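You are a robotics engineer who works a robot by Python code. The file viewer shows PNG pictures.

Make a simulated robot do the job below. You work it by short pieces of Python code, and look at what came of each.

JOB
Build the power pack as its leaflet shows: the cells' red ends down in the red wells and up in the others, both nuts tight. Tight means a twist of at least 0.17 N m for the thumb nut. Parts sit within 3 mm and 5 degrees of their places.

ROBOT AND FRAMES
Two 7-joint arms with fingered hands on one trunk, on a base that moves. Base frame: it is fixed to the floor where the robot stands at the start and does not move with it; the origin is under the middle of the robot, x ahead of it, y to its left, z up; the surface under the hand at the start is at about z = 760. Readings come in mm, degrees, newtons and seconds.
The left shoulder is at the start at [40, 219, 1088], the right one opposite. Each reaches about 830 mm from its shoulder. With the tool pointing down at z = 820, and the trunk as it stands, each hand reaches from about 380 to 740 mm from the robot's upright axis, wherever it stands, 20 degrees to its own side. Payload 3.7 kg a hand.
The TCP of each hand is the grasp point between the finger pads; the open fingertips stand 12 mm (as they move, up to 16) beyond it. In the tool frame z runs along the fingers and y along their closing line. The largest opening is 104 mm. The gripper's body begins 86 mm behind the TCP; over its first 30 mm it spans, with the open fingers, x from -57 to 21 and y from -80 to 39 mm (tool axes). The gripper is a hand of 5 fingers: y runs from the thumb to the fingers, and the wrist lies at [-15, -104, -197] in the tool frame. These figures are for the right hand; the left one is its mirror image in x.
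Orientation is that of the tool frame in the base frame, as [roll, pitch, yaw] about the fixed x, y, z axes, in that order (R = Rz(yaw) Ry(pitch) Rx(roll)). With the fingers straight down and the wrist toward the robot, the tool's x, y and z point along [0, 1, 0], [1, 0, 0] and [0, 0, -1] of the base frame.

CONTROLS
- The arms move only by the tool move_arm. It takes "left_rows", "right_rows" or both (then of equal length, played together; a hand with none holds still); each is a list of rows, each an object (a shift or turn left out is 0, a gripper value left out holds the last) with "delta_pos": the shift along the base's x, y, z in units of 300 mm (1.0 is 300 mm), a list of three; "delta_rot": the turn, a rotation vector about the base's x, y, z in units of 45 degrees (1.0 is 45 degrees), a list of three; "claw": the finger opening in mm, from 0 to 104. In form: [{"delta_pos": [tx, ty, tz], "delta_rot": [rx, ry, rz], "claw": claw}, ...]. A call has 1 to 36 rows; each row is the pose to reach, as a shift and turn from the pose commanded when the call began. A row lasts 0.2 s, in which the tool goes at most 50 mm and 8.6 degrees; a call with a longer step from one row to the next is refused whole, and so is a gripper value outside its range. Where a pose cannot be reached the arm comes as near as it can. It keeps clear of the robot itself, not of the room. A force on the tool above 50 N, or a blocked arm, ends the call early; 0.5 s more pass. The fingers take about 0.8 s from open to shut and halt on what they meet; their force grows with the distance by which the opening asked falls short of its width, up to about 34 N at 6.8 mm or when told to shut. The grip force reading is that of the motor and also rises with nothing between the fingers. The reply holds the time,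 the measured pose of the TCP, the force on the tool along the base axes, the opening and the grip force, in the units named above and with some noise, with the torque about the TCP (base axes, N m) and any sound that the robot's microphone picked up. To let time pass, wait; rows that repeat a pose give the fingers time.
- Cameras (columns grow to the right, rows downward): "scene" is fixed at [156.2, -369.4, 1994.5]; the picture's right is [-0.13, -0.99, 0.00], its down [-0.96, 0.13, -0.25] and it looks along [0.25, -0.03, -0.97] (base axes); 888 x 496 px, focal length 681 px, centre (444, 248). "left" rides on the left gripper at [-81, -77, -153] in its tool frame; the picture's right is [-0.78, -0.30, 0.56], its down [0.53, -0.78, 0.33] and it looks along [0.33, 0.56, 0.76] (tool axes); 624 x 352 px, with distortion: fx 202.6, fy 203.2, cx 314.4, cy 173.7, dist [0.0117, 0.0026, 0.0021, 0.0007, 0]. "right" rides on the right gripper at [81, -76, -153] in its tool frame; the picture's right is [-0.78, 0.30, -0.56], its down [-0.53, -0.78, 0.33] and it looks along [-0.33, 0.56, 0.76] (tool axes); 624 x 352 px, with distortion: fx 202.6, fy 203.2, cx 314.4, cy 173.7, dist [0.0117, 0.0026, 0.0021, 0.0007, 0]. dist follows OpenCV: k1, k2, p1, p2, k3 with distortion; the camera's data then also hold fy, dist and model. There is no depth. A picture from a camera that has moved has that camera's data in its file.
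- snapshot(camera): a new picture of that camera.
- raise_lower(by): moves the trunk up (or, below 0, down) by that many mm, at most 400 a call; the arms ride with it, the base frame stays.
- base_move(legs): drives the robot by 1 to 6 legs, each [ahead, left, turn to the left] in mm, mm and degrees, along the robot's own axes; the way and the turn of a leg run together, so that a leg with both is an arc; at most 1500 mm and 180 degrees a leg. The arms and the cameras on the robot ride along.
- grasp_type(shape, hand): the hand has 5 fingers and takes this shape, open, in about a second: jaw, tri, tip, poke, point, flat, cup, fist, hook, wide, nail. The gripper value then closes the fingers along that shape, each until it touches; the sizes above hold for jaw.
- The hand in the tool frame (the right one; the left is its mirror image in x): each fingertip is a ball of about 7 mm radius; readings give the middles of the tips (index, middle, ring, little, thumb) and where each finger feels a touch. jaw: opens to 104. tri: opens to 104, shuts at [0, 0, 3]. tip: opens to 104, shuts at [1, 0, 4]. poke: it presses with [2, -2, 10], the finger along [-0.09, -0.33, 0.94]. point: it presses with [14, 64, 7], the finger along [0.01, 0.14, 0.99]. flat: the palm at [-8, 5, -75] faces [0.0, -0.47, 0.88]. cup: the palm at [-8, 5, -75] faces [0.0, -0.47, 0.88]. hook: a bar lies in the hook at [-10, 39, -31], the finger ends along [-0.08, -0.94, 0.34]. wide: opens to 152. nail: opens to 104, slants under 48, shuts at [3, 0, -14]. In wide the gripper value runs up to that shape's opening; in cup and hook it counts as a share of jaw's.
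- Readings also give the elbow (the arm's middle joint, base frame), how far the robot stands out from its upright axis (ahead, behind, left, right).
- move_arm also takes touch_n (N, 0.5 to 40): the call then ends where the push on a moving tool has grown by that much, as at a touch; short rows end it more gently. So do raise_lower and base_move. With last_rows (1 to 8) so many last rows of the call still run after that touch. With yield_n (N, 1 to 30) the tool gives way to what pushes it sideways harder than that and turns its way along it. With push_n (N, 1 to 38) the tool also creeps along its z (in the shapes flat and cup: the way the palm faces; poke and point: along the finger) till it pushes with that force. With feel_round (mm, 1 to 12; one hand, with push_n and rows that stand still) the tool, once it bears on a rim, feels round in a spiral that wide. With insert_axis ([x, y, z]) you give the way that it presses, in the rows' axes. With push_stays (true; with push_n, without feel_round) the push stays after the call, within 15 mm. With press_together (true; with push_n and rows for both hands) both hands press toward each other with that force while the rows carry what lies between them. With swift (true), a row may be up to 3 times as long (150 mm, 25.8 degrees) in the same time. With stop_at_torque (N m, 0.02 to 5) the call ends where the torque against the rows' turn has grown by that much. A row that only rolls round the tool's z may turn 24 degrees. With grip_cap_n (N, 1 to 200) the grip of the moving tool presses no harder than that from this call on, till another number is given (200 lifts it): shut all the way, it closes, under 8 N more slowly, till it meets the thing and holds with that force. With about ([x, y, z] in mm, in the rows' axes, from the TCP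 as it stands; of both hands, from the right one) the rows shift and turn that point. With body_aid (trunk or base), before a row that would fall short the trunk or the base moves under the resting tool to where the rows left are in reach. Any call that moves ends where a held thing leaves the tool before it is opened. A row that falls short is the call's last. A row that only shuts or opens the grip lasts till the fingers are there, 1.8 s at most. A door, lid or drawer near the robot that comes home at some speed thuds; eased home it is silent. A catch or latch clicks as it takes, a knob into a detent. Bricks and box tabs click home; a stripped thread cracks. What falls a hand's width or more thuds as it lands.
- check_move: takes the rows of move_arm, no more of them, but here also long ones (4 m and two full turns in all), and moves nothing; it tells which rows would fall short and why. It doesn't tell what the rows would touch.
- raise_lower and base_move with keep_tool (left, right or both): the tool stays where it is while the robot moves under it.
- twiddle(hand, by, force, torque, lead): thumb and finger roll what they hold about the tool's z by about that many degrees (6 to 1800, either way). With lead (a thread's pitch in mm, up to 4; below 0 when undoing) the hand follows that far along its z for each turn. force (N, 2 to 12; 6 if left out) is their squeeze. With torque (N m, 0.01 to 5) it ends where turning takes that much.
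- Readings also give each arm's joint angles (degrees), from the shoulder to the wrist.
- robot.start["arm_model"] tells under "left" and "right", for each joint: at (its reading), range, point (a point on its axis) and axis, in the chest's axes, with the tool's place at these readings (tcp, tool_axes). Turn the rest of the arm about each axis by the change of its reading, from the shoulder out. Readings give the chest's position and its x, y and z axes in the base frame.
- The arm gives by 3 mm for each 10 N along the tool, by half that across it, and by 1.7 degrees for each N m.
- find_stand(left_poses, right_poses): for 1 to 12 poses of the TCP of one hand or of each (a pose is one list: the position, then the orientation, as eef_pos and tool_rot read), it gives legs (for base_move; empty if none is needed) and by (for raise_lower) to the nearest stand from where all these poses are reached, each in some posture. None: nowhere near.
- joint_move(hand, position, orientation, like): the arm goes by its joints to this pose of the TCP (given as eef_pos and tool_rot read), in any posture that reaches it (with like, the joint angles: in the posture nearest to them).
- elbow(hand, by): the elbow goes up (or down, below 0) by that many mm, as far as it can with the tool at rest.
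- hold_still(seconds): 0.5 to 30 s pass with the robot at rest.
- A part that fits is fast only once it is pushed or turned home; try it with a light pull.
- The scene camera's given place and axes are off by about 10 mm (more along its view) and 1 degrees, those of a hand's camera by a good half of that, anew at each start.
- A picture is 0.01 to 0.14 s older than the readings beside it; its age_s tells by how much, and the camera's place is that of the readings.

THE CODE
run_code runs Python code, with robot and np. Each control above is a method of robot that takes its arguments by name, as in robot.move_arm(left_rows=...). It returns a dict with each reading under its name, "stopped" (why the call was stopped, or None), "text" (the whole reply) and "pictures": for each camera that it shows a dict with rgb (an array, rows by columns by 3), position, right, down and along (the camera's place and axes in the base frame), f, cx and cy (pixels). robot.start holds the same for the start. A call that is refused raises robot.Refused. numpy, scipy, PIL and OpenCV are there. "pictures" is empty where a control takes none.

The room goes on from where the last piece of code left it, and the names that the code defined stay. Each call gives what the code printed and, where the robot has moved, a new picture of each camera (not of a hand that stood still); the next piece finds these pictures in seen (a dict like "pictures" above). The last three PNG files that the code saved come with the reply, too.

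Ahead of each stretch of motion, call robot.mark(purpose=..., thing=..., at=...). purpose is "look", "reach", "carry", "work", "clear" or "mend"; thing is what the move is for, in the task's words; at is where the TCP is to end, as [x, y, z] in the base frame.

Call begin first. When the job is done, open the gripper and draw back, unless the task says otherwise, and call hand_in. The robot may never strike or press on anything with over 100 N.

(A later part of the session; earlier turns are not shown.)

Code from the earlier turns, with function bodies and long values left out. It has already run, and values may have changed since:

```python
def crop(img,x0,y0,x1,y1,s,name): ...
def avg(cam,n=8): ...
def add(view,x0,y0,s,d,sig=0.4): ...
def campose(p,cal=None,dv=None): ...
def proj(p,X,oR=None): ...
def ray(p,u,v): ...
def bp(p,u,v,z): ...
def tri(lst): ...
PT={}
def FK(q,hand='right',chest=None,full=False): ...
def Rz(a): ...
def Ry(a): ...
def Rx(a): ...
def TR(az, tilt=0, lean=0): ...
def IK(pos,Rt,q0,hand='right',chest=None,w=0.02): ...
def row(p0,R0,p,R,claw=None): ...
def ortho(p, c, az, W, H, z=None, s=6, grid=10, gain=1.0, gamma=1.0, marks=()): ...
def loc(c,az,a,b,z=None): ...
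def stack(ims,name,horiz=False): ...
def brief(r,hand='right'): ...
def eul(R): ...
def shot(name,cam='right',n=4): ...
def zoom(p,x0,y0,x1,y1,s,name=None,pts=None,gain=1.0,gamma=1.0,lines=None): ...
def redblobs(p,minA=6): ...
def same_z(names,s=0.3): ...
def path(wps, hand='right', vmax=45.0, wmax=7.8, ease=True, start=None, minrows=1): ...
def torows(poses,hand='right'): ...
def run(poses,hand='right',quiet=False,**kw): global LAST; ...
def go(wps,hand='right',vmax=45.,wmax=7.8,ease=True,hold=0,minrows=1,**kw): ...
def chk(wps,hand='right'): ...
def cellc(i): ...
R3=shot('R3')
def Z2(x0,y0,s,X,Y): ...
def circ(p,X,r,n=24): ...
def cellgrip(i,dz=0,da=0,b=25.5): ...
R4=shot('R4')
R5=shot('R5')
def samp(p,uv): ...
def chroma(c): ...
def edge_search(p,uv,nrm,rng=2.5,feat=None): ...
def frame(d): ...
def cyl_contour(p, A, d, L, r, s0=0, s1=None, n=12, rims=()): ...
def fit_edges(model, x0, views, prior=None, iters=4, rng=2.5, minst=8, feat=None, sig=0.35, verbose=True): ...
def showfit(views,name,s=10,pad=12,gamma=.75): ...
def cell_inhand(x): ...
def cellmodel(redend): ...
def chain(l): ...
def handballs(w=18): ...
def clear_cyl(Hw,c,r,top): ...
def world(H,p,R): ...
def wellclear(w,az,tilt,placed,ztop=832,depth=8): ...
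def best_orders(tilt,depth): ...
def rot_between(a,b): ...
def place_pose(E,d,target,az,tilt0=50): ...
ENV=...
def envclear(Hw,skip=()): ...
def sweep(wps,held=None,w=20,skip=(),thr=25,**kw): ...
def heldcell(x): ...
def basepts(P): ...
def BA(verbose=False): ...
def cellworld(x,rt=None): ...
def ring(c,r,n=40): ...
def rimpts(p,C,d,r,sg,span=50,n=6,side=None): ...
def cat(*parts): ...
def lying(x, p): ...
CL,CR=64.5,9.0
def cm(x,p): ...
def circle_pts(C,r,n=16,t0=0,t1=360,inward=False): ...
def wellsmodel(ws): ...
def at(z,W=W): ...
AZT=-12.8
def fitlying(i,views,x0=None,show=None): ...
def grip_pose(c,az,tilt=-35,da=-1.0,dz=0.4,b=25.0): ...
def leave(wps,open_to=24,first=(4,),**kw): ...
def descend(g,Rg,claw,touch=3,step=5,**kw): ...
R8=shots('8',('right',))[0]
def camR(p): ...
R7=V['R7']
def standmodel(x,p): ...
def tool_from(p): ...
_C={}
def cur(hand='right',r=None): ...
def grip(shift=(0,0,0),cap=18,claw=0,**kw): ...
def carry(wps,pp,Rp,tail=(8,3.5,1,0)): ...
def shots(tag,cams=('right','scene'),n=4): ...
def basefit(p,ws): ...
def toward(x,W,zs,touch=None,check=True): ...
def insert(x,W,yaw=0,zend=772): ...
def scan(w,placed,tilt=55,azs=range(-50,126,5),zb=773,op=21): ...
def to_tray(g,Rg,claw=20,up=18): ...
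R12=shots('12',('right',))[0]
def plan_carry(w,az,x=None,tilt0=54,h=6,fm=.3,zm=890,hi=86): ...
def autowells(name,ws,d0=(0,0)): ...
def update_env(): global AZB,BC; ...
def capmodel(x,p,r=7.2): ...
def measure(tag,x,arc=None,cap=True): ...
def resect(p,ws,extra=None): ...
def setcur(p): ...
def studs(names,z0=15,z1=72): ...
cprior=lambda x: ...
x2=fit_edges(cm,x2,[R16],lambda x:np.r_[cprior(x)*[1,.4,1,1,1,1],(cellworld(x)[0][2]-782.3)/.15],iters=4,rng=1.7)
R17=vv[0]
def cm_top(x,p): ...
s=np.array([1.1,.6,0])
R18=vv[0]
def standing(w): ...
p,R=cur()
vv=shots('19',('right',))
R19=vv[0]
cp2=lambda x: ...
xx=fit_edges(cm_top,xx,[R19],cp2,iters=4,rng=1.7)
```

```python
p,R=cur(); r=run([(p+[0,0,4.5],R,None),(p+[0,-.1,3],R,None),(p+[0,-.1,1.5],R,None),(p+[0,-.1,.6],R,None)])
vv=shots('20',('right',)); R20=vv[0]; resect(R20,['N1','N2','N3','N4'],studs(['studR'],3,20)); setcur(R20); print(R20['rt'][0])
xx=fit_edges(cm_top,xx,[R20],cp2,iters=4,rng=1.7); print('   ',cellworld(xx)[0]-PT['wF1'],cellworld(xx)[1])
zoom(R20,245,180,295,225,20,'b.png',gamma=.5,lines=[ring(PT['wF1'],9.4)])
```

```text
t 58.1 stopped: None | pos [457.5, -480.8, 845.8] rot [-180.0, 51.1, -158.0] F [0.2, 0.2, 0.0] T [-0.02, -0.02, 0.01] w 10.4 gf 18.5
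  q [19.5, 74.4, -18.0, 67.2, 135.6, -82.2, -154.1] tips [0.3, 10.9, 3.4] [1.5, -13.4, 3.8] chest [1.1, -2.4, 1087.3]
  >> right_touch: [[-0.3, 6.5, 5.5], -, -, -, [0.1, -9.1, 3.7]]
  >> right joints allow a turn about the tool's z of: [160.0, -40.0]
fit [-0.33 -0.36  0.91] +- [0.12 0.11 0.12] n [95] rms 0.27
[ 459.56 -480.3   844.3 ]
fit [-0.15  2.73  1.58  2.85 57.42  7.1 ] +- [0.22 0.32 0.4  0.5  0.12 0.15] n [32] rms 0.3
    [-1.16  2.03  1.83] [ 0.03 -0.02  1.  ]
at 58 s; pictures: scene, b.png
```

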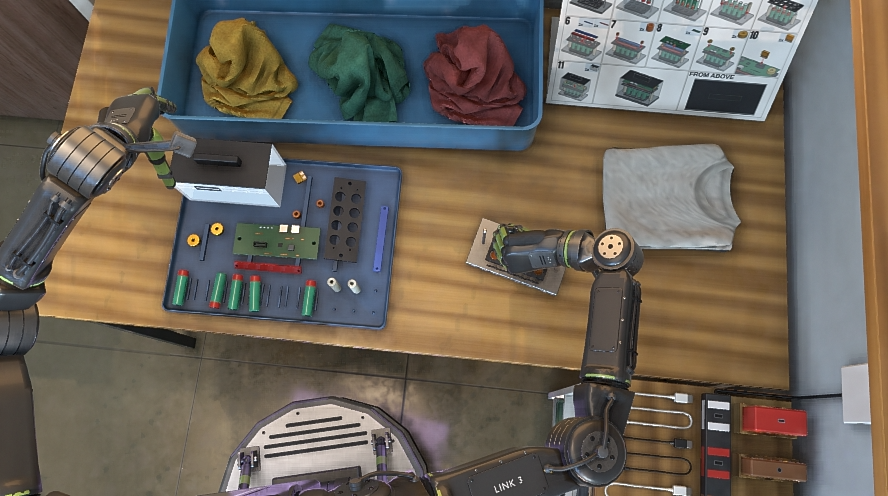

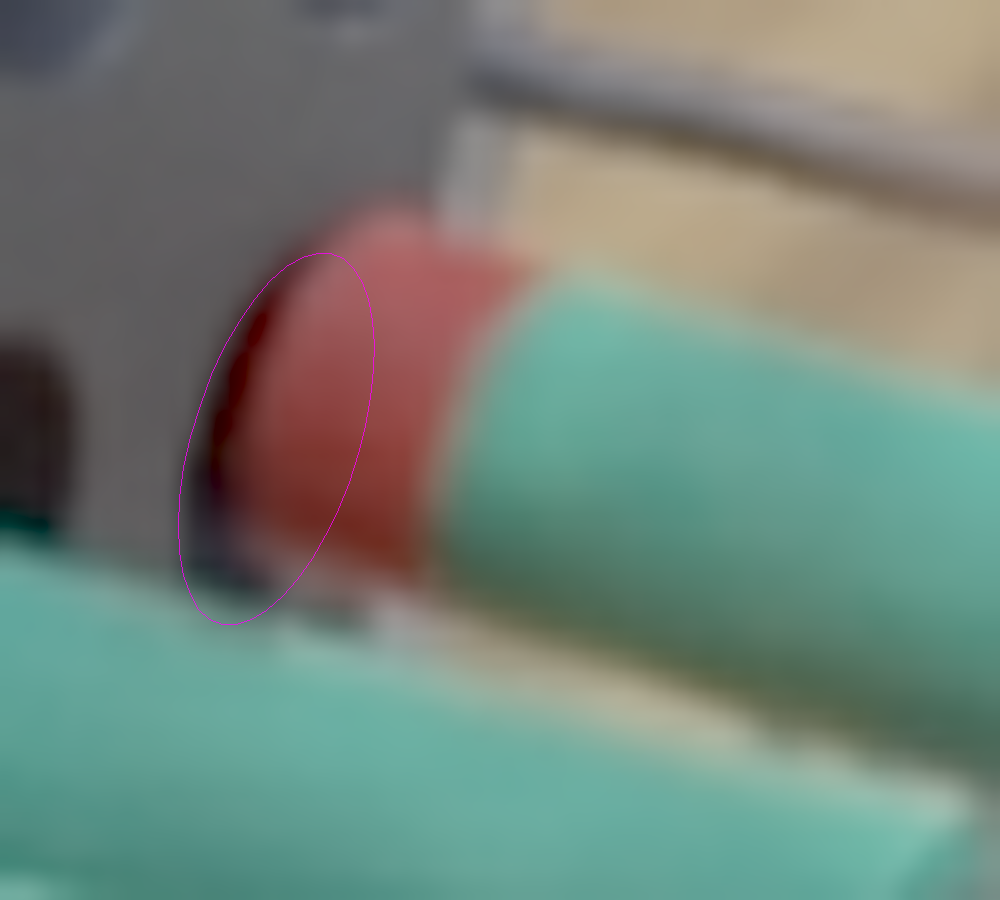

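```python
cp2=lambda x:(x-[-.3,2.9,0,3,57.3,7.1])/[.6,.35,3,3,.3,.15]
def remeasure(tag,w,ws,model,x,prior,extra=None,show=True):
    vv=shots(tag,('right',)); q=vv[0]; resect(q,ws,extra); setcur(q)
    x=fit_edges(model,x,[q],prior,iters=5,rng=2.5); B,d=cellworld(x); print('   TCP',q['rt'][0],'offset',B-PT['w'+w],d)
    if show:
        u,v=proj(q,PT['w'+w])[0].astype(int); zoom(q,u-20,v-22,u+34,v+22,16,'b.png',gamma=.5,lines=[ring(PT['w'+w],9.4)])
    return x,q,B-PT['w'+w]
p,R=cur(); s=np.array([1.1,-1.9,0]); r=run([(p+s*.7+[0,0,-.1],R,None),(p+s+[0,0,-.5],R,None),(p+s+[0,0,-.6],R,None)])
xx,q,off=remeasure('21','F1',['N1','N2','N3','N4'],cm_top,xx,cp2,studs(['studR'],3,20))
```

```text
t 59.1 stopped: None | pos [458.3, -480.0, 844.7] rot [-179.8, 51.1, -157.9] F [-0.4, -0.4, -0.2] T [-0.01, 0.0, 0.02] w 10.5 gf 18.1
  q [20.0, 74.1, -18.2, 66.7, 135.2, -82.6, -154.1] tips [2.9, 10.3, 3.8] [-0.3, -13.4, 1.7] chest [1.2, -2.4, 1087.3]
  >> right_touch: [[2.2, 8.6, 5.4], -, -, -, [0.1, -9.1, 4.0]]
  >> right joints allow a turn about the tool's z of: [160.0, -40.0]
fit [-0.62 -0.38  0.5 ] +- [0.13 0.11 0.13] n [95] rms 0.29
fit [-0.44  2.77 -6.38  3.37 57.75  7.1 ] +- [0.25 0.33 0.45 0.56 0.13 0.15] n [28] rms 0.27
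   TCP [ 460.26 -481.47  844.28] offset [ 3.09 -6.77  1.83] [-0.03  0.11  0.99]
at 59 s; pictures: scene, b.png
```

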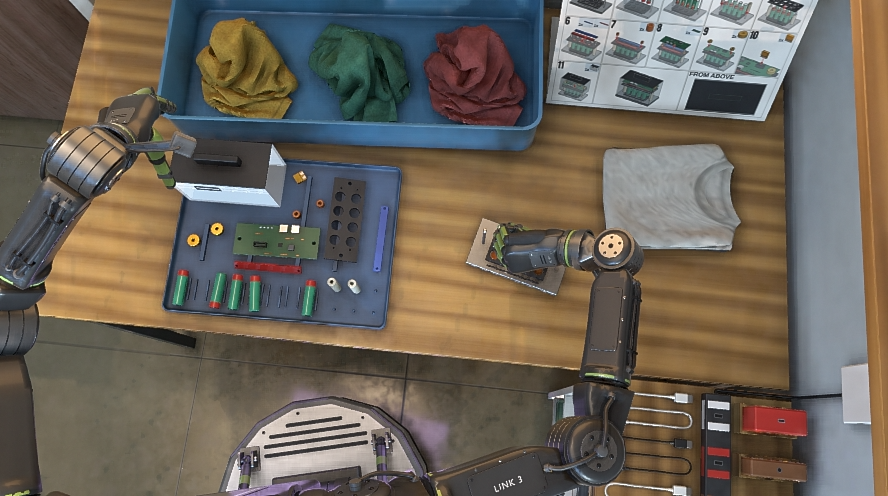

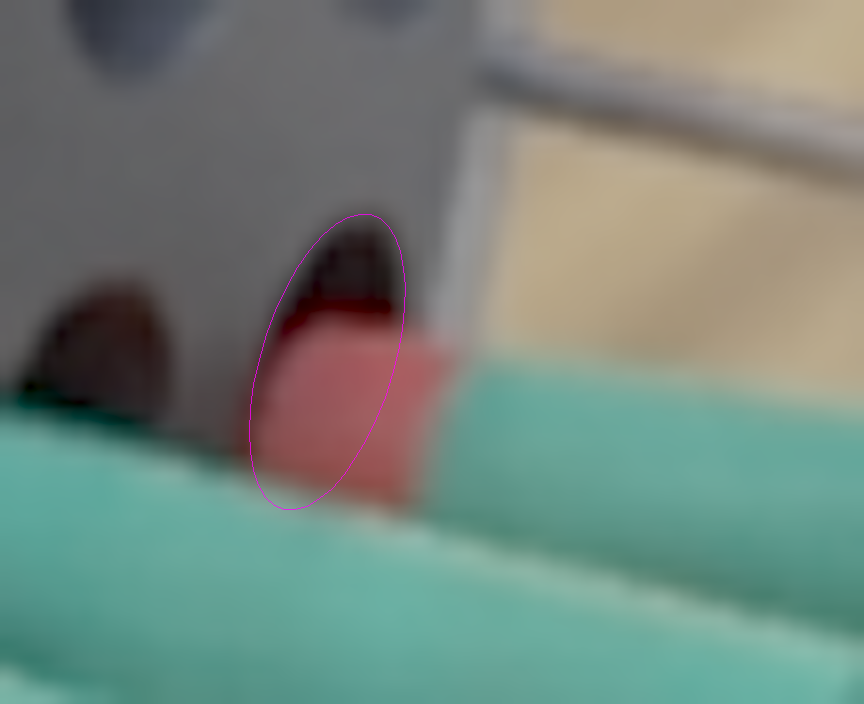

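```python
p,R=cur(); r=run([(p+[-1.5,3.2,.5],R,0),(p+[-2.5,5.5,.5],R,0),(p+[-2.5,5.5,0],R,0),(p+[-2.5,5.5,0],R,0)],grip_cap_n=10)
xx,q,off=remeasure('22','F1',['N1','N2','N3','N4'],cm_top,xx,cp2,studs(['studR'],3,20))
zoom(q,240,150,380,270,10,'a.png',gamma=.6)
```

```text
t 60.1 stopped: None | pos [454.8, -476.8, 844.7] rot [-179.8, 51.1, -157.9] F [0.8, 0.3, 0.5] T [0.02, 0.01, -0.01] w 12.9 gf 10.3
  q [17.3, 75.2, -17.3, 69.0, 136.6, -80.8, -154.1] tips [1.1, 11.9, 4.2] [3.5, -14.5, 2.0] chest [1.0, -2.3, 1087.3]
  >> right_touch: [[0.4, 7.5, 5.0], -, -, -, [0.5, -8.9, 4.1]]
  >> right joints allow a turn about the tool's z of: [160.0, -40.0]
fit [ 0.17 -0.02 -0.09] +- [0.12 0.09 0.11] n [96] rms 0.22
fit [-1.48  2.76 -6.84  1.59 58.12  7.1 ] +- [0.54 0.34 0.86 0.73 0.18 0.15] n [19] rms 0.47
   TCP [ 456.85 -476.23  844.03] offset [-1.38 -3.51  1.31] [-0.01  0.13  0.99]
at 60 s; pictures: scene, right, b.png, a.png
```

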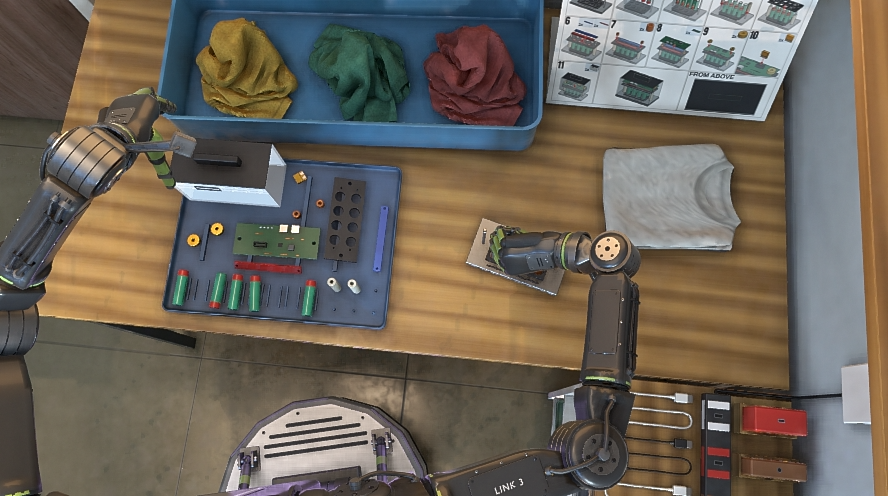

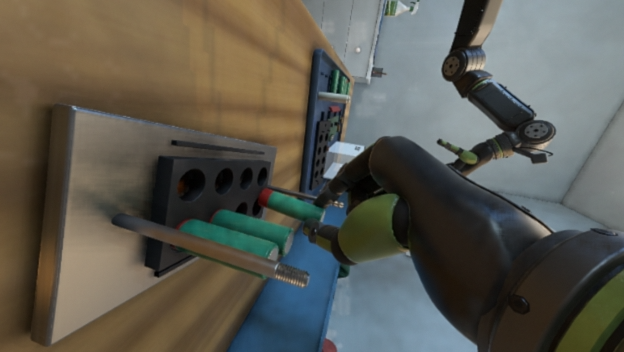

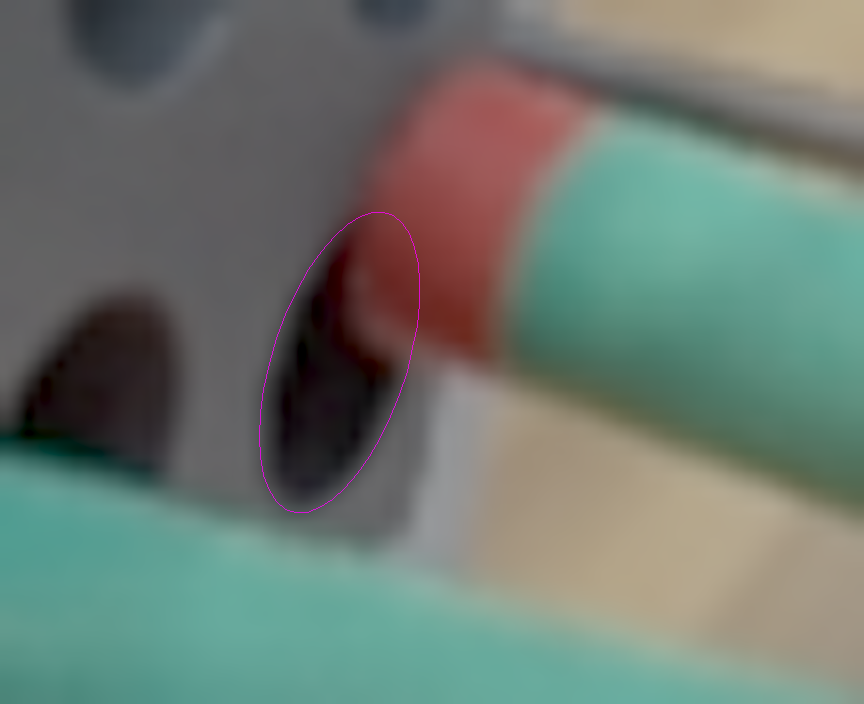

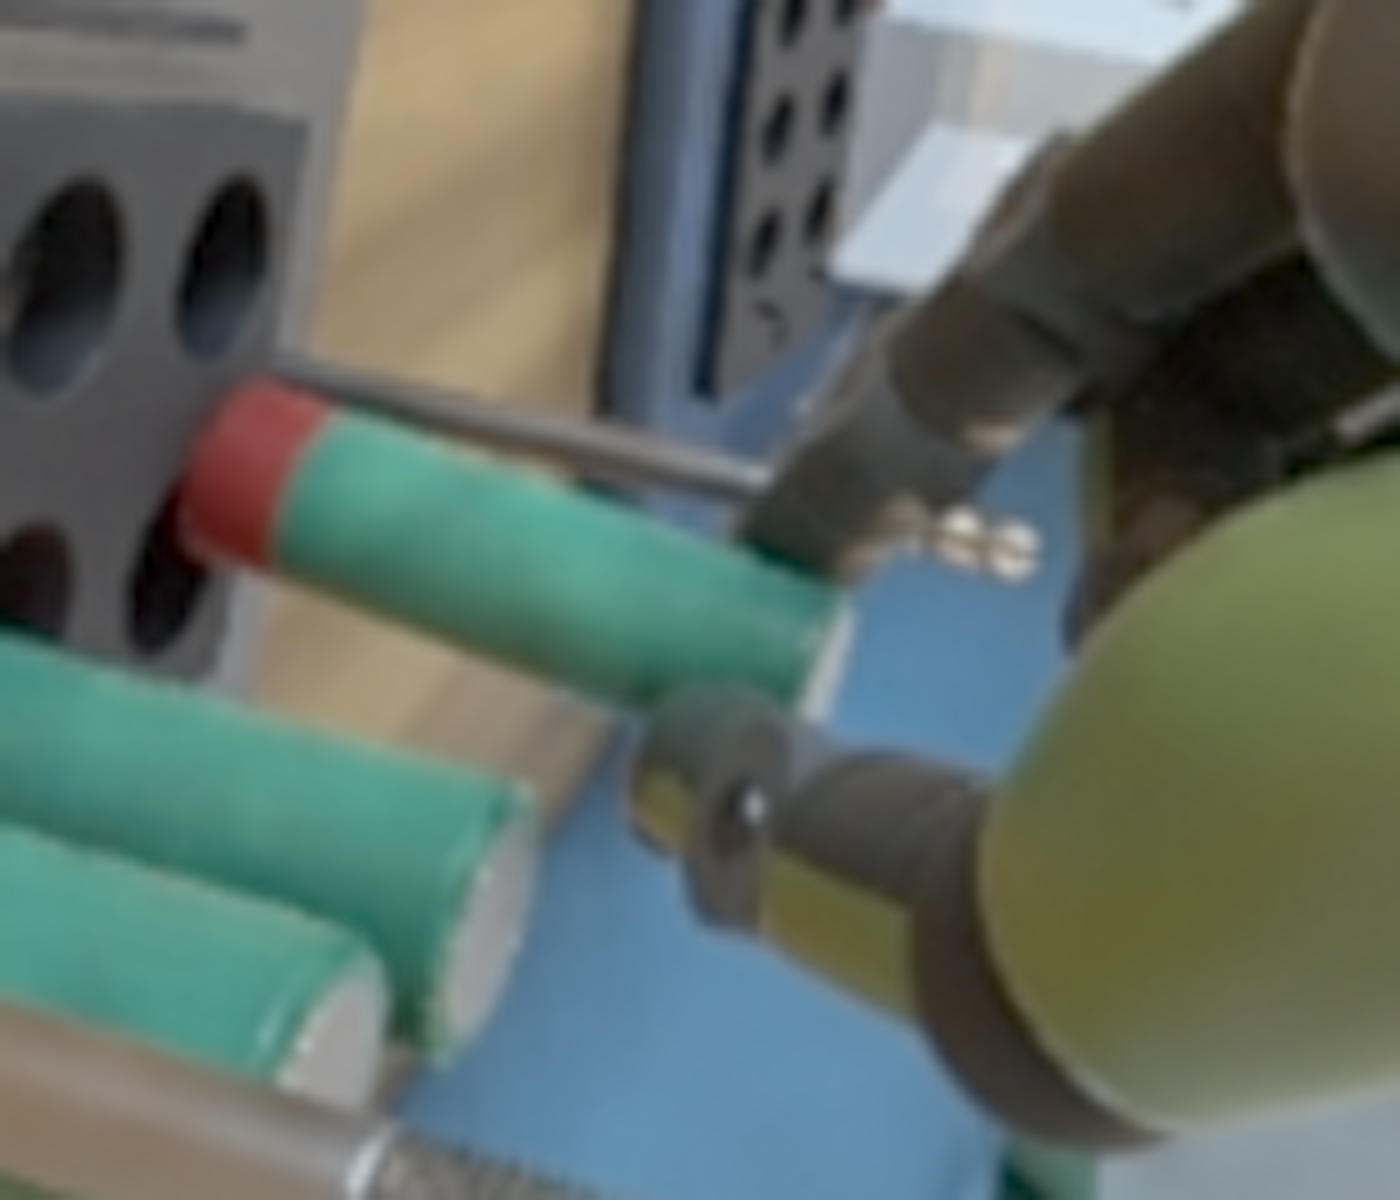

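```python
ims=[]
for k in range(5):
    r=robot.hold_still(seconds=0.5); LAST=r
    print(r['time_s'],r['right_fingertips'][0],r['right_fingertips'][4],r['right_width'],r['right_grasp_force'],r.get('right_touch'))
    q=avg('right',1); ims.append(zoom(q,240,165,350,255,3,gamma=.6))
stack(ims,'a.png',True)
```

```text
60.6 [1.1, 11.9, 4.2] [2.4, -14.3, 3.0] 13.0 9.8 [[0.5, 8.0, 5.5], None, None, None, [1.2, -9.2, 3.7]]
61.1 [1.1, 11.9, 4.2] [2.4, -14.3, 3.0] 12.9 9.8 [[0.0, 7.9, 4.8], None, None, None, [0.9, -9.5, 4.0]]
61.6 [1.1, 11.9, 4.2] [2.4, -14.3, 3.0] 11.8 10.3 [[-0.2, 8.0, 3.9], None, None, None, [0.0, -9.0, 3.9]]
62.1 [1.1, 11.9, 4.2] [1.0, -13.4, 1.9] 11.7 10.2 [[0.1, 7.7, 4.6], None, None, None, [-1.4, -9.1, 4.0]]
62.7 [1.1, 11.9, 4.2] [0.1, -14.0, 1.7] 11.8 10.2 [[-0.6, 8.2, 5.5], None, None, None, [-1.1, -9.3, 3.7]]
at 63 s; pictures: scene, a.png
```

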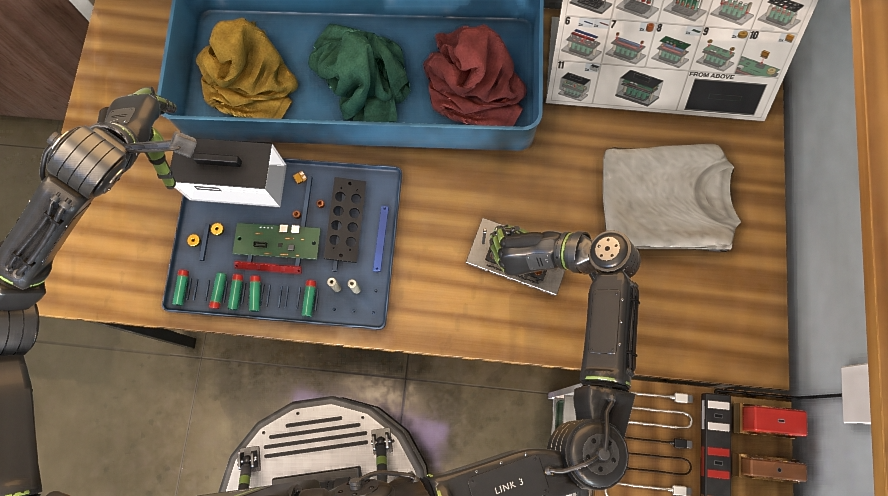

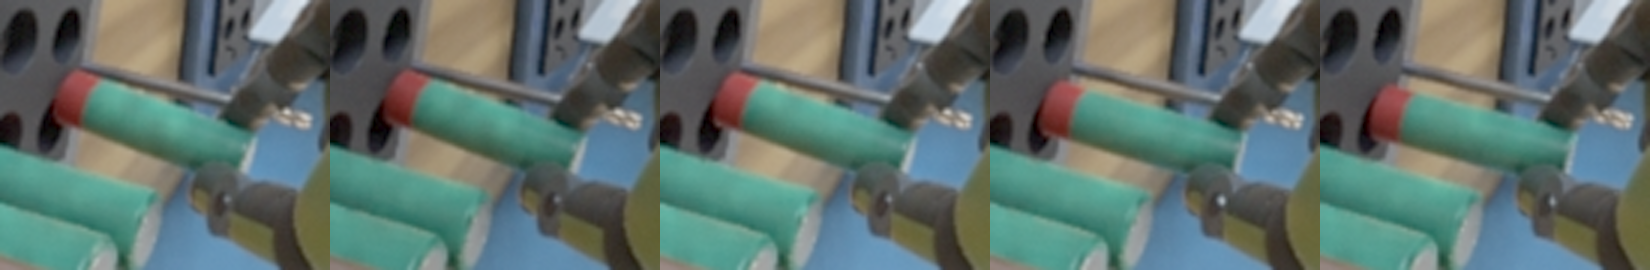

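```python
def slope(q,x0):
    q['cam']='right'; q['rt']=tool_from(q); best=None
    f=q['f32']; red=(f[...,0]-np.maximum(f[...,1],f[...,2]))/(f.sum(2)+30); m=(red>.2); m[:165]=0; m[240:]=0; m[:,:245]=0; m[:,290:]=0
    yy,xx_=np.nonzero(m); return round(xx_.mean(),2),round(yy.mean(),2)
for k in range(4):
    r=robot.hold_still(seconds=0.6); LAST=r
    print(r['time_s'],r['right_fingertips'][0],r['right_fingertips'][4],r['right_width'],r['right_grasp_force'],slope(avg('right',1),xx))
```

```text
63.3 [1.1, 11.9, 4.2] [0.1, -14.0, 1.7] 11.8 10.1 (np.float64(261.66), np.float64(202.29))
63.9 [1.1, 11.9, 4.2] [0.1, -14.0, 1.7] 11.8 9.9 (np.float64(261.58), np.float64(202.32))
64.5 [1.1, 11.9, 4.2] [0.1, -14.0, 1.7] 11.8 10.1 (np.float64(261.56), np.float64(202.39))
65.1 [1.1, 11.9, 4.2] [0.1, -14.0, 1.7] 11.8 9.9 (np.float64(261.51), np.float64(202.36))
at 65 s; pictures: scene
```

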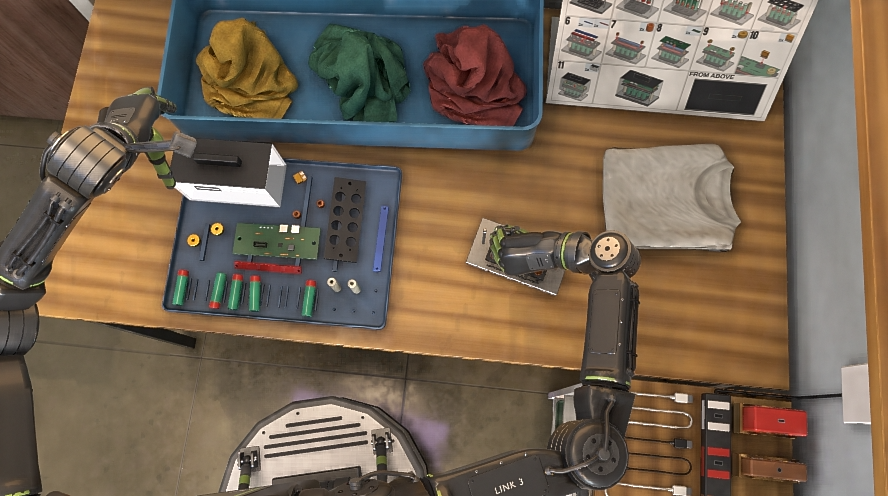

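```python
cp2=lambda x:(x-[-.5,2.9,0,3,57.5,7.1])/[.8,.5,4,4,.6,.15]
x0=np.array([-.5,2.9,-1,3,57.5,7.1])
xx,q,off=remeasure('23','F1',['N1','N2','N3','N4'],cm,x0,cp2,studs(['studR'],3,20)); showfit([q],'a.png',s=12)
```

```text
fit [-0.47  0.88  0.88] +- [0.12 0.09 0.11] n [96] rms 0.26
fit [-0.3   2.96 -0.13  4.15 57.16  7.1 ] +- [0.28 0.46 0.39 0.54 0.15 0.15] n [40] rms 0.21
   TCP [ 457.05 -475.73  843.49] offset [-1.54  5.39  1.24] [-0.01  0.    1.  ]
at 65 s; pictures: b.png, a.png
```

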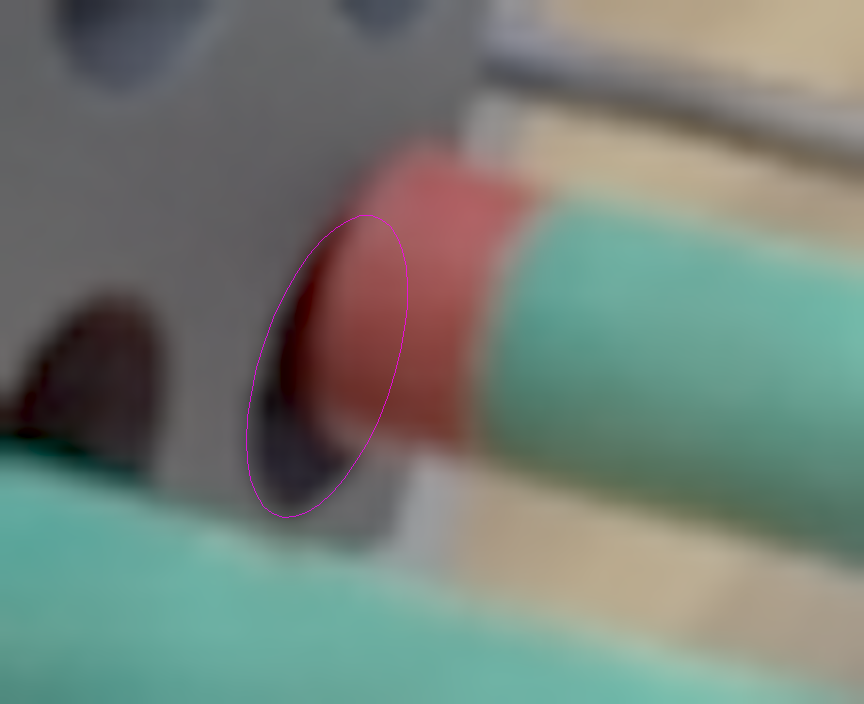

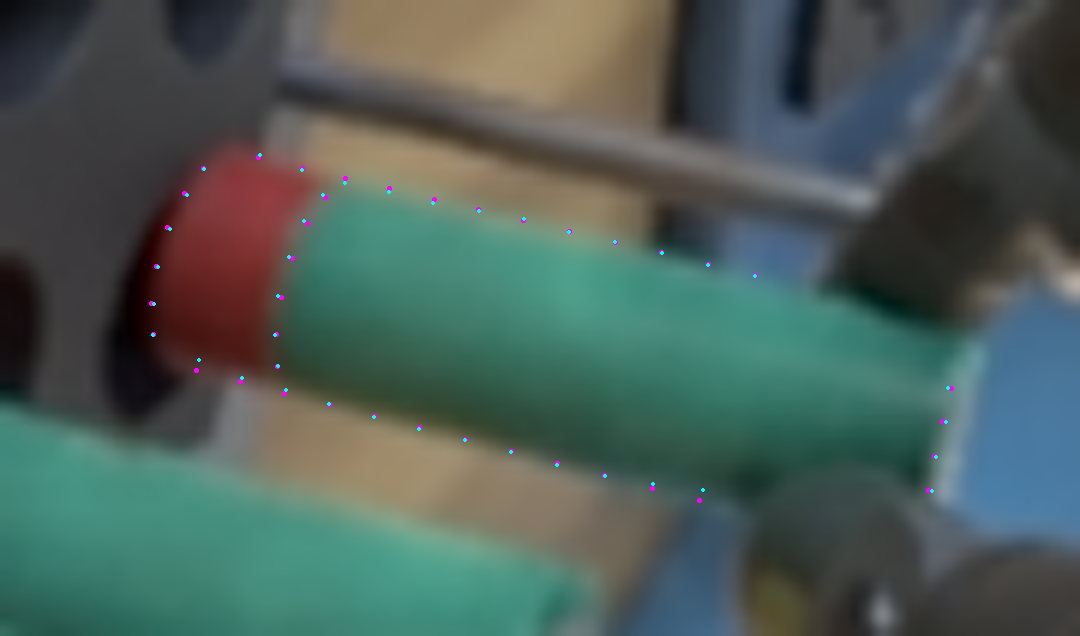

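```python
p,R=cur(); s=np.r_[-off[:2],0]; r=run([(p+s*.5+[0,0,.8],R,None),(p+s*.95+[0,0,.8],R,None),(p+s+[0,0,.1],R,None),(p+s+[0,0,-.2],R,None)])
xx,q,off=remeasure('24','F1',['N1','N2','N3','N4'],cm_top,xx,lambda x,m=xx.copy():(x-m)/[.3,.2,2,1,.15,.15],studs(['studR'],3,20))
```

```text
t 65.9 stopped: None | pos [457.3, -481.6, 845.5] rot [-179.9, 51.0, -158.1] F [0.0, -1.2, -0.3] T [0.02, -0.01, -0.01] w 11.8 gf 9.4
  q [19.2, 74.3, -17.7, 66.9, 135.5, -82.4, -154.3] tips [1.1, 11.9, 4.2] [0.1, -14.0, 1.7] chest [1.2, -2.4, 1087.3]
  >> right_touch: [[0.3, 7.6, 4.8], -, -, -, [-0.8, -9.6, 4.5]]
  >> right joints allow a turn about the tool's z of: [160.0, -40.0]
fit [-0.72  0.33  1.24] +- [0.13 0.11 0.12] n [96] rms 0.27
fit [-0.2   2.94 -0.85  3.75 57.17  7.1 ] +- [0.2  0.19 0.39 0.43 0.09 0.15] n [32] rms 0.28
   TCP [ 458.76 -481.43  843.18] offset [-0.06 -0.97  0.92] [-0.    0.02  1.  ]
at 66 s; pictures: scene, right, b.png
```

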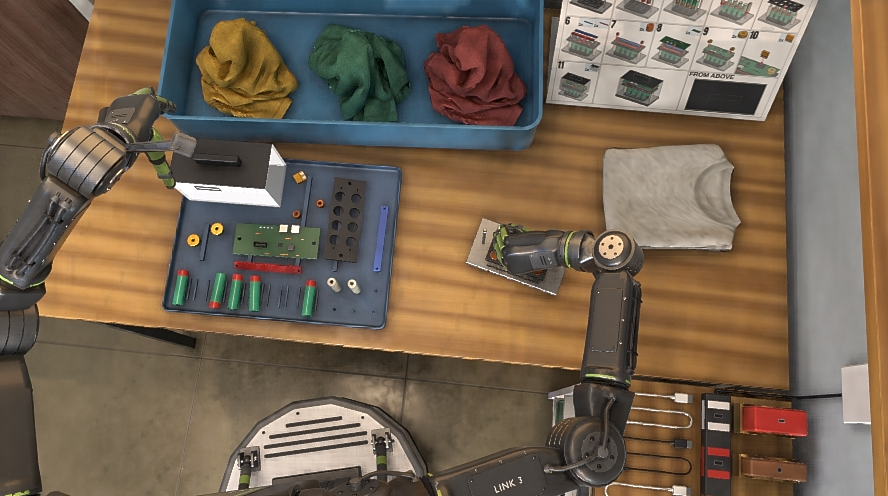

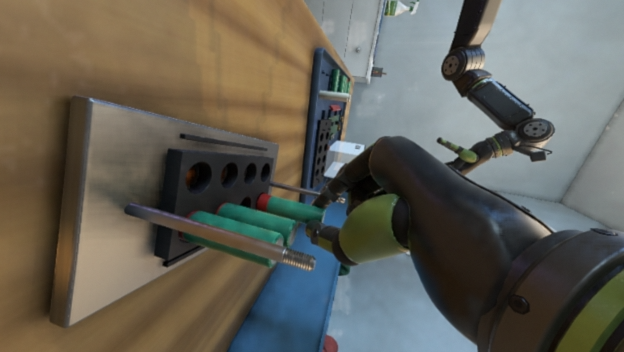

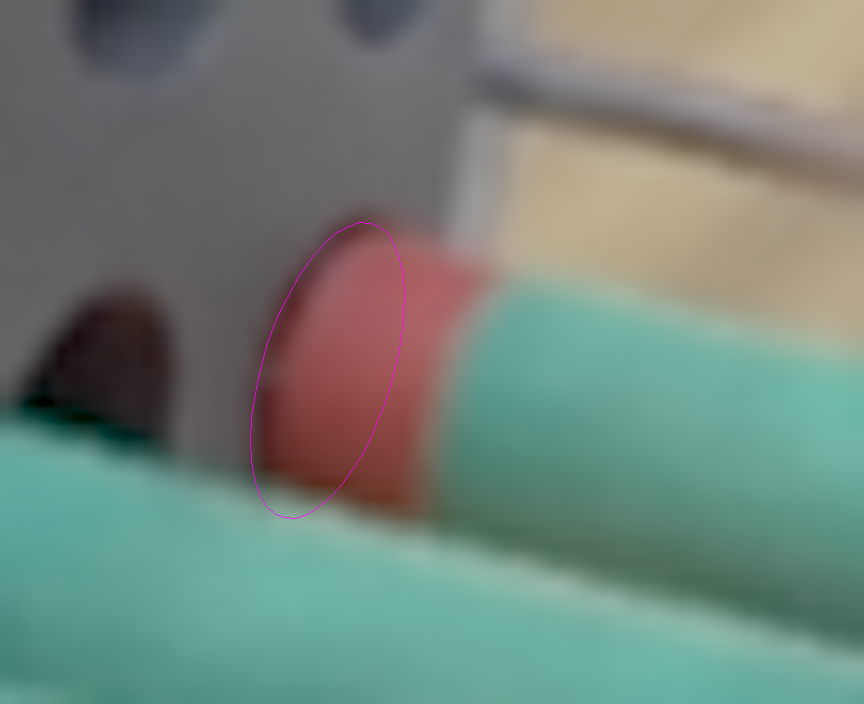

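```python
p,R=cur(); s=np.array([.25,1.0,0])
r=run([(p+s,R,None),(p+s+[0,0,-.3],R,None)]+[(p+s+[0,0,-h],R,None) for h in (1.2,2.3,3.5,5,6.5,8,9.5,10.5,11.5)],touch_n=2)
print('bottom',cellworld(xx)[0])
vv=shots('25'); zoom(vv[0],200,130,380,290,8,'b.png',gamma=.55)
```

```text
t 68.9 stopped: stopped in row 11 (right hand): the force on the tool changed by as much as was asked; the commanded pose now lies on the row's line, as far along as the tool got | pos [457.3, -479.1, 834.6] rot [-179.8, 51.0, -157.9] F [0.2, -0.4, 0.6] T [-0.04, 0.02, -0.03] w 11.8 gf 10.3
  q [19.0, 73.1, -17.9, 66.3, 134.7, -82.1, -155.0] tips [1.1, 11.9, 4.2] [0.1, -14.0, 1.7] chest [1.0, -2.3, 1087.3]
  >> right_touch: [[-0.4, 7.9, 5.2], -, -, -, [-0.8, -7.8, 3.9]]
  >> right joints allow a turn about the tool's z of: [160.0, -40.0]
  >> stopped in row 11 (right hand): the force on the tool changed by as much as was asked; the commanded pose now lies on the row's line, as far along as the tool got
bottom [ 464.39 -478.51  773.87]
at 69 s; pictures: scene, right, b.png
```

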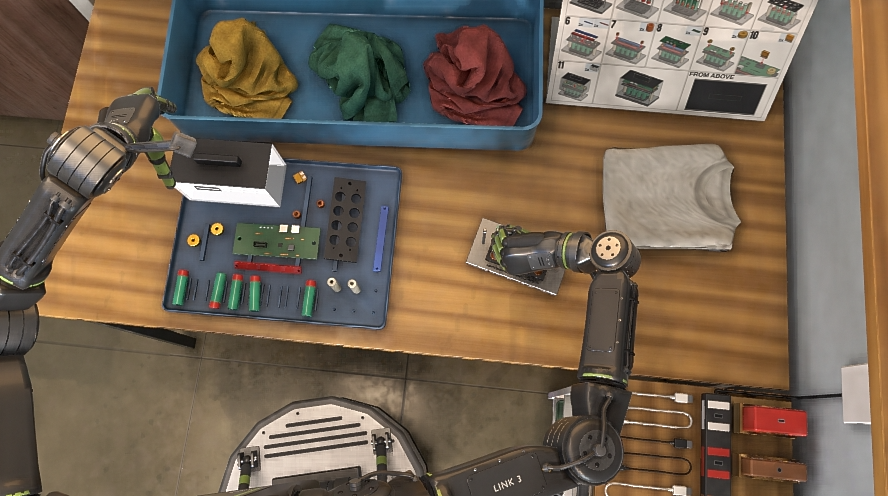

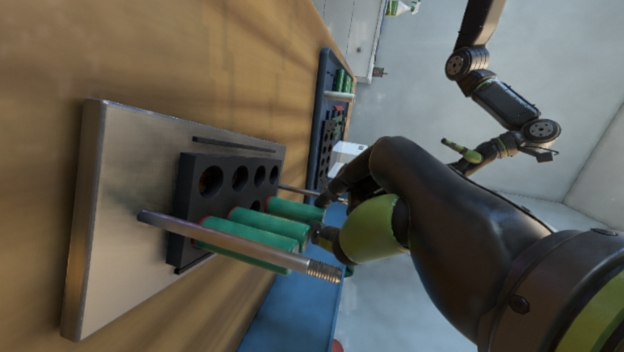

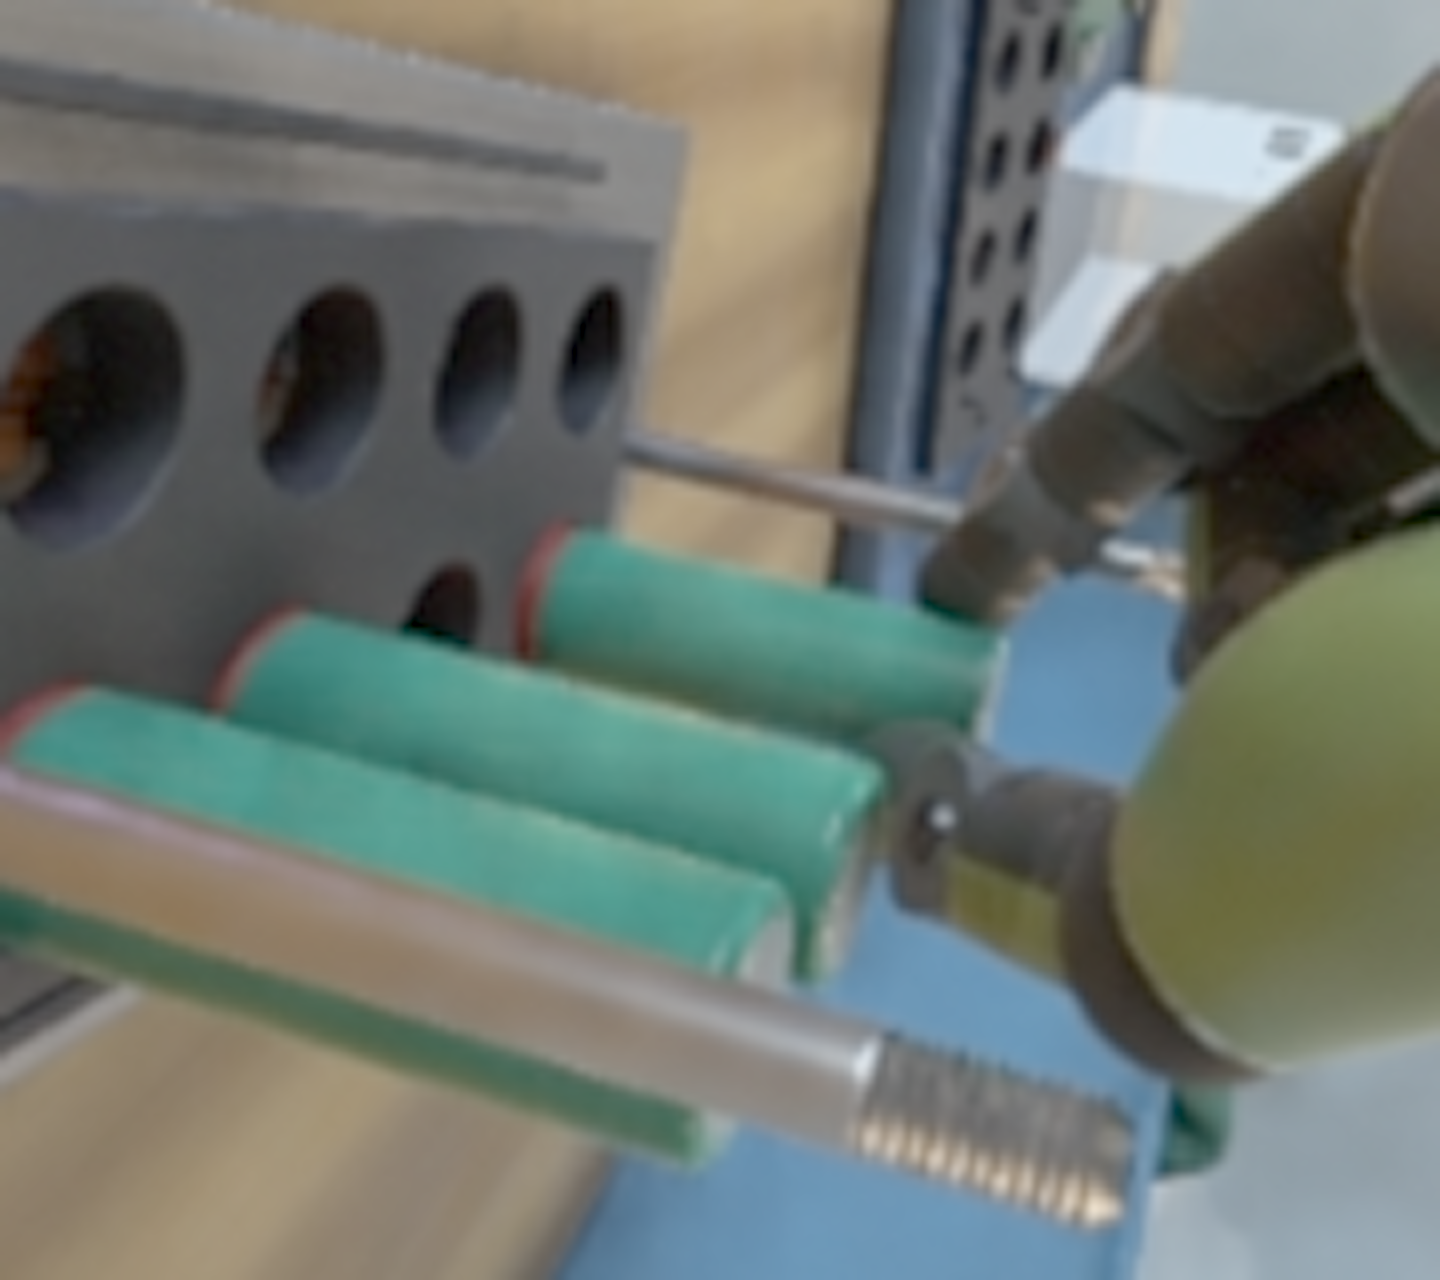

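```python
ENV['F1']=('c',PT['wF1'],9,837.5)
x8=fit_edges(lying,[2,1,773,AZT,64.5,9,11],[R3,R4,R5,R8],lambda x:(x[4:]-[64.5,9,11])/.2,iters=5,rng=3)
def cur(hand='right',r=None):
    key=(hand,id(LAST),LAST.get('time_s'))
    if key not in _C:
        p=dict(robot.snapshot(camera=hand)['pictures'][hand]); p['cam']=hand; t,R=tool_from(p)
        _C[key]=(.6*t+.4*np.array(LAST[hand+'_eef_pos']),R)
    a,b=_C[key]; return a.copy(),b.copy()
def rawshot(tag,n=4):
    q=shot('R'+tag,'right',n); t,R=tool_from(q); tc=cur()[0]; q['dv']=np.r_[tc-t,0,0,0]; q['rt']=(tc,R); return q
ZC=772.8
c3,az3=fitlying(3,[R12,R8,vv[1]],[2.5,1,AZT])
g,Rg=grip_pose(c3,az3,da=-1.0,dz=.6); wps=to_tray(g,Rg); sweep(wps,w=23,skip=('tray','table')); t=chk(wps+[(g,Rg)])
```

```text
fit [  2.33   0.63 771.67 -12.65  64.66   9.13  11.02] +- [0.05 0.09 0.34 0.14 0.13 0.04 0.09] n [42, 42, 42, 42] rms 0.32
fit [  2.82   1.72 -14.72] +- [0.06 0.08 0.18] n [45, 44, 46] rms 0.36
clear {'studL': (4.9, 0.07), 'F3': (12.3, 0.01), 'F1': (1.0, 0.01), 'cover': (13.5, 1.0)} rows 16
every row is in reach
at 69 s; pictures: scene
```

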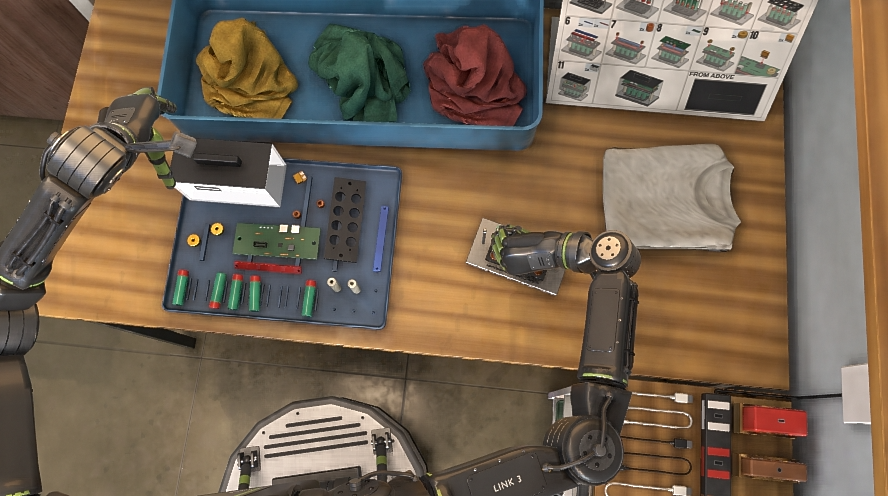

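```python
ZC=772.3
robot.mark(purpose="reach",thing="cell 3",at=g.tolist())
r=leave(wps)
q=rawshot('26'); c3,az3=fitlying(3,[q],[2.8,1.7,-14],show='a.png'); g2,Rg2=grip_pose(c3,az3,da=-1.2,dz=.8); print(g2-g,cur()[0]-g2)
assert np.linalg.norm(g2-g)<4
r=descend(g2,Rg2,20); print(cur()[0]-g2)
```

```text
t 74.3 stopped: None | pos [469.9, 42.1, 795.5] rot [-179.8, -34.9, 165.1] F [-0.6, 0.3, 0.1] T [-0.03, -0.01, 0.01] w 19.0 gf 0.0
  q [60.3, 9.8, -57.2, 57.4, 98.5, -81.6, -27.6] tips [0.0, 15.6, 3.6] [0.4, -17.1, 3.0] chest [2.7, 0.6, 1087.9]
  >> right joints allow a turn about the tool's z of: [150.0, -30.0]
fit [  3.17   0.34 -15.78] +- [0.08 0.11 0.28] n [44] rms 0.3
[-1.48 -0.34 -0.3 ] [ 0.51  2.65 19.07]
t 75.6 stopped: None | pos [467.8, 37.1, 776.8] rot [-179.8, -35.2, 164.4] F [0.8, 2.1, 1.5] T [-0.03, 0.02, 0.0] w 18.8 gf 0.0
  q [59.2, 10.7, -58.9, 56.8, 99.6, -79.6, -29.2] tips [0.0, 15.6, 3.6] [0.9, -17.2, 3.3] chest [3.6, -0.1, 1087.3]
  >> right_touch: [[-3.7, 16.2, 9.4], -, -, -, [-1.4, -25.6, 0.4]]
  >> right joints allow a turn about the tool's z of: [150.0, -30.0]
[ 0.03 -3.02 -0.23]
at 76 s; pictures: scene, right, a.png
```

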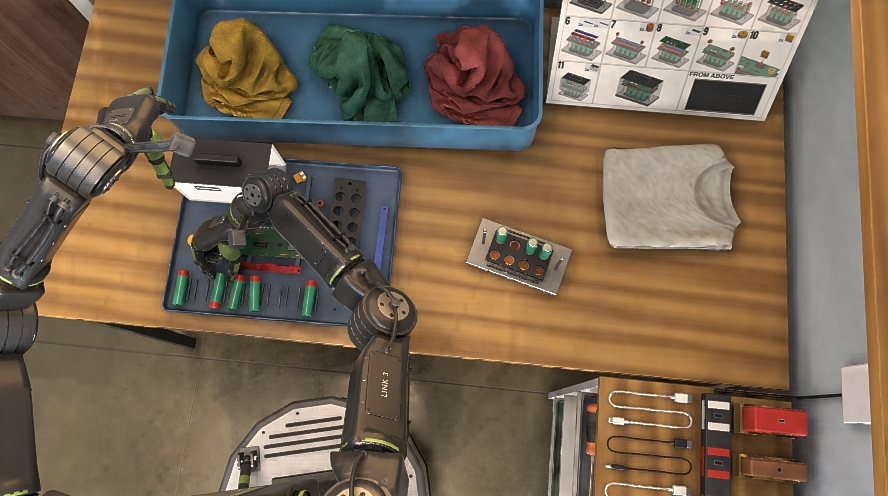

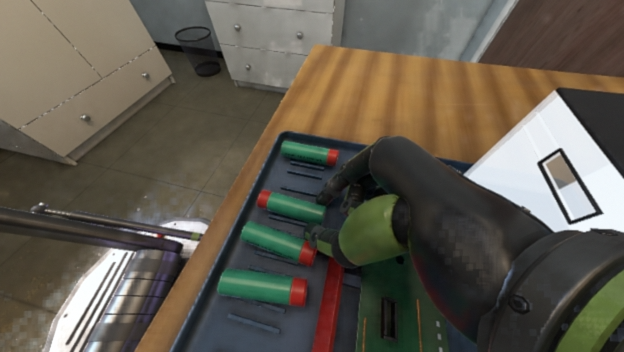

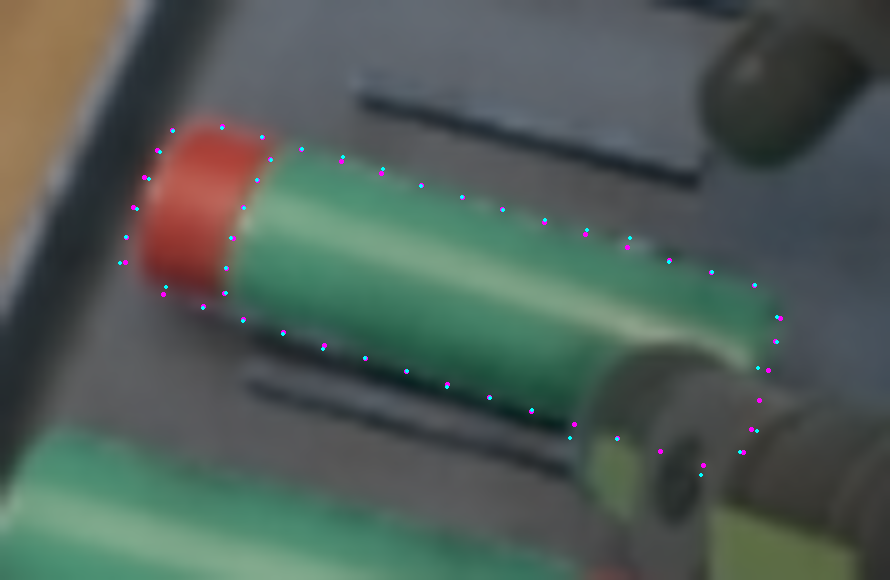

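```python
p,R=cur(); r=run([(p+[.3,2.0,1.2],R,None),(p+[.3,2.0,1.2],R,0)],grip_cap_n=13); assert 7<r['right_width']<17
XN=np.array([-.8,2.3,0,3,57.5,7.1]); cprior=lambda x:(x-XN)/[1.2,.8,4,6,3,.15]
wps,pp,Rp=plan_carry('F2',-11,h=5); sweep(wps+[(pp,Rp)],heldcell(XN),skip=('tray','table')); t=chk(wps+[(pp-[0,0,15],Rp)])
```

```text
t 76.8 stopped: None | pos [468.9, 37.7, 776.9] rot [-179.8, -35.2, 164.3] F [0.0, -0.7, -0.1] T [-0.02, -0.03, 0.02] w 14.3 gf 13.0
  q [59.3, 10.6, -58.9, 56.8, 99.5, -79.6, -29.1] tips [0.9, 13.4, 3.9] [0.5, -14.5, 2.3] chest [3.7, -0.3, 1087.3]
  >> right_touch: [[-0.1, 9.3, 4.8], -, -, -, [-1.5, -8.6, 3.6]]
  >> right joints allow a turn about the tool's z of: [150.0, -30.0]
clear {'cover': (10.2, 0.01), 'studL': (18.9, 1.0), 'F3': (9.4, 0.94), 'F1': (9.4, 0.94), 'holder': (2.3, 1.0)} rows 20
every row is in reach
at 77 s; pictures: scene, right
```

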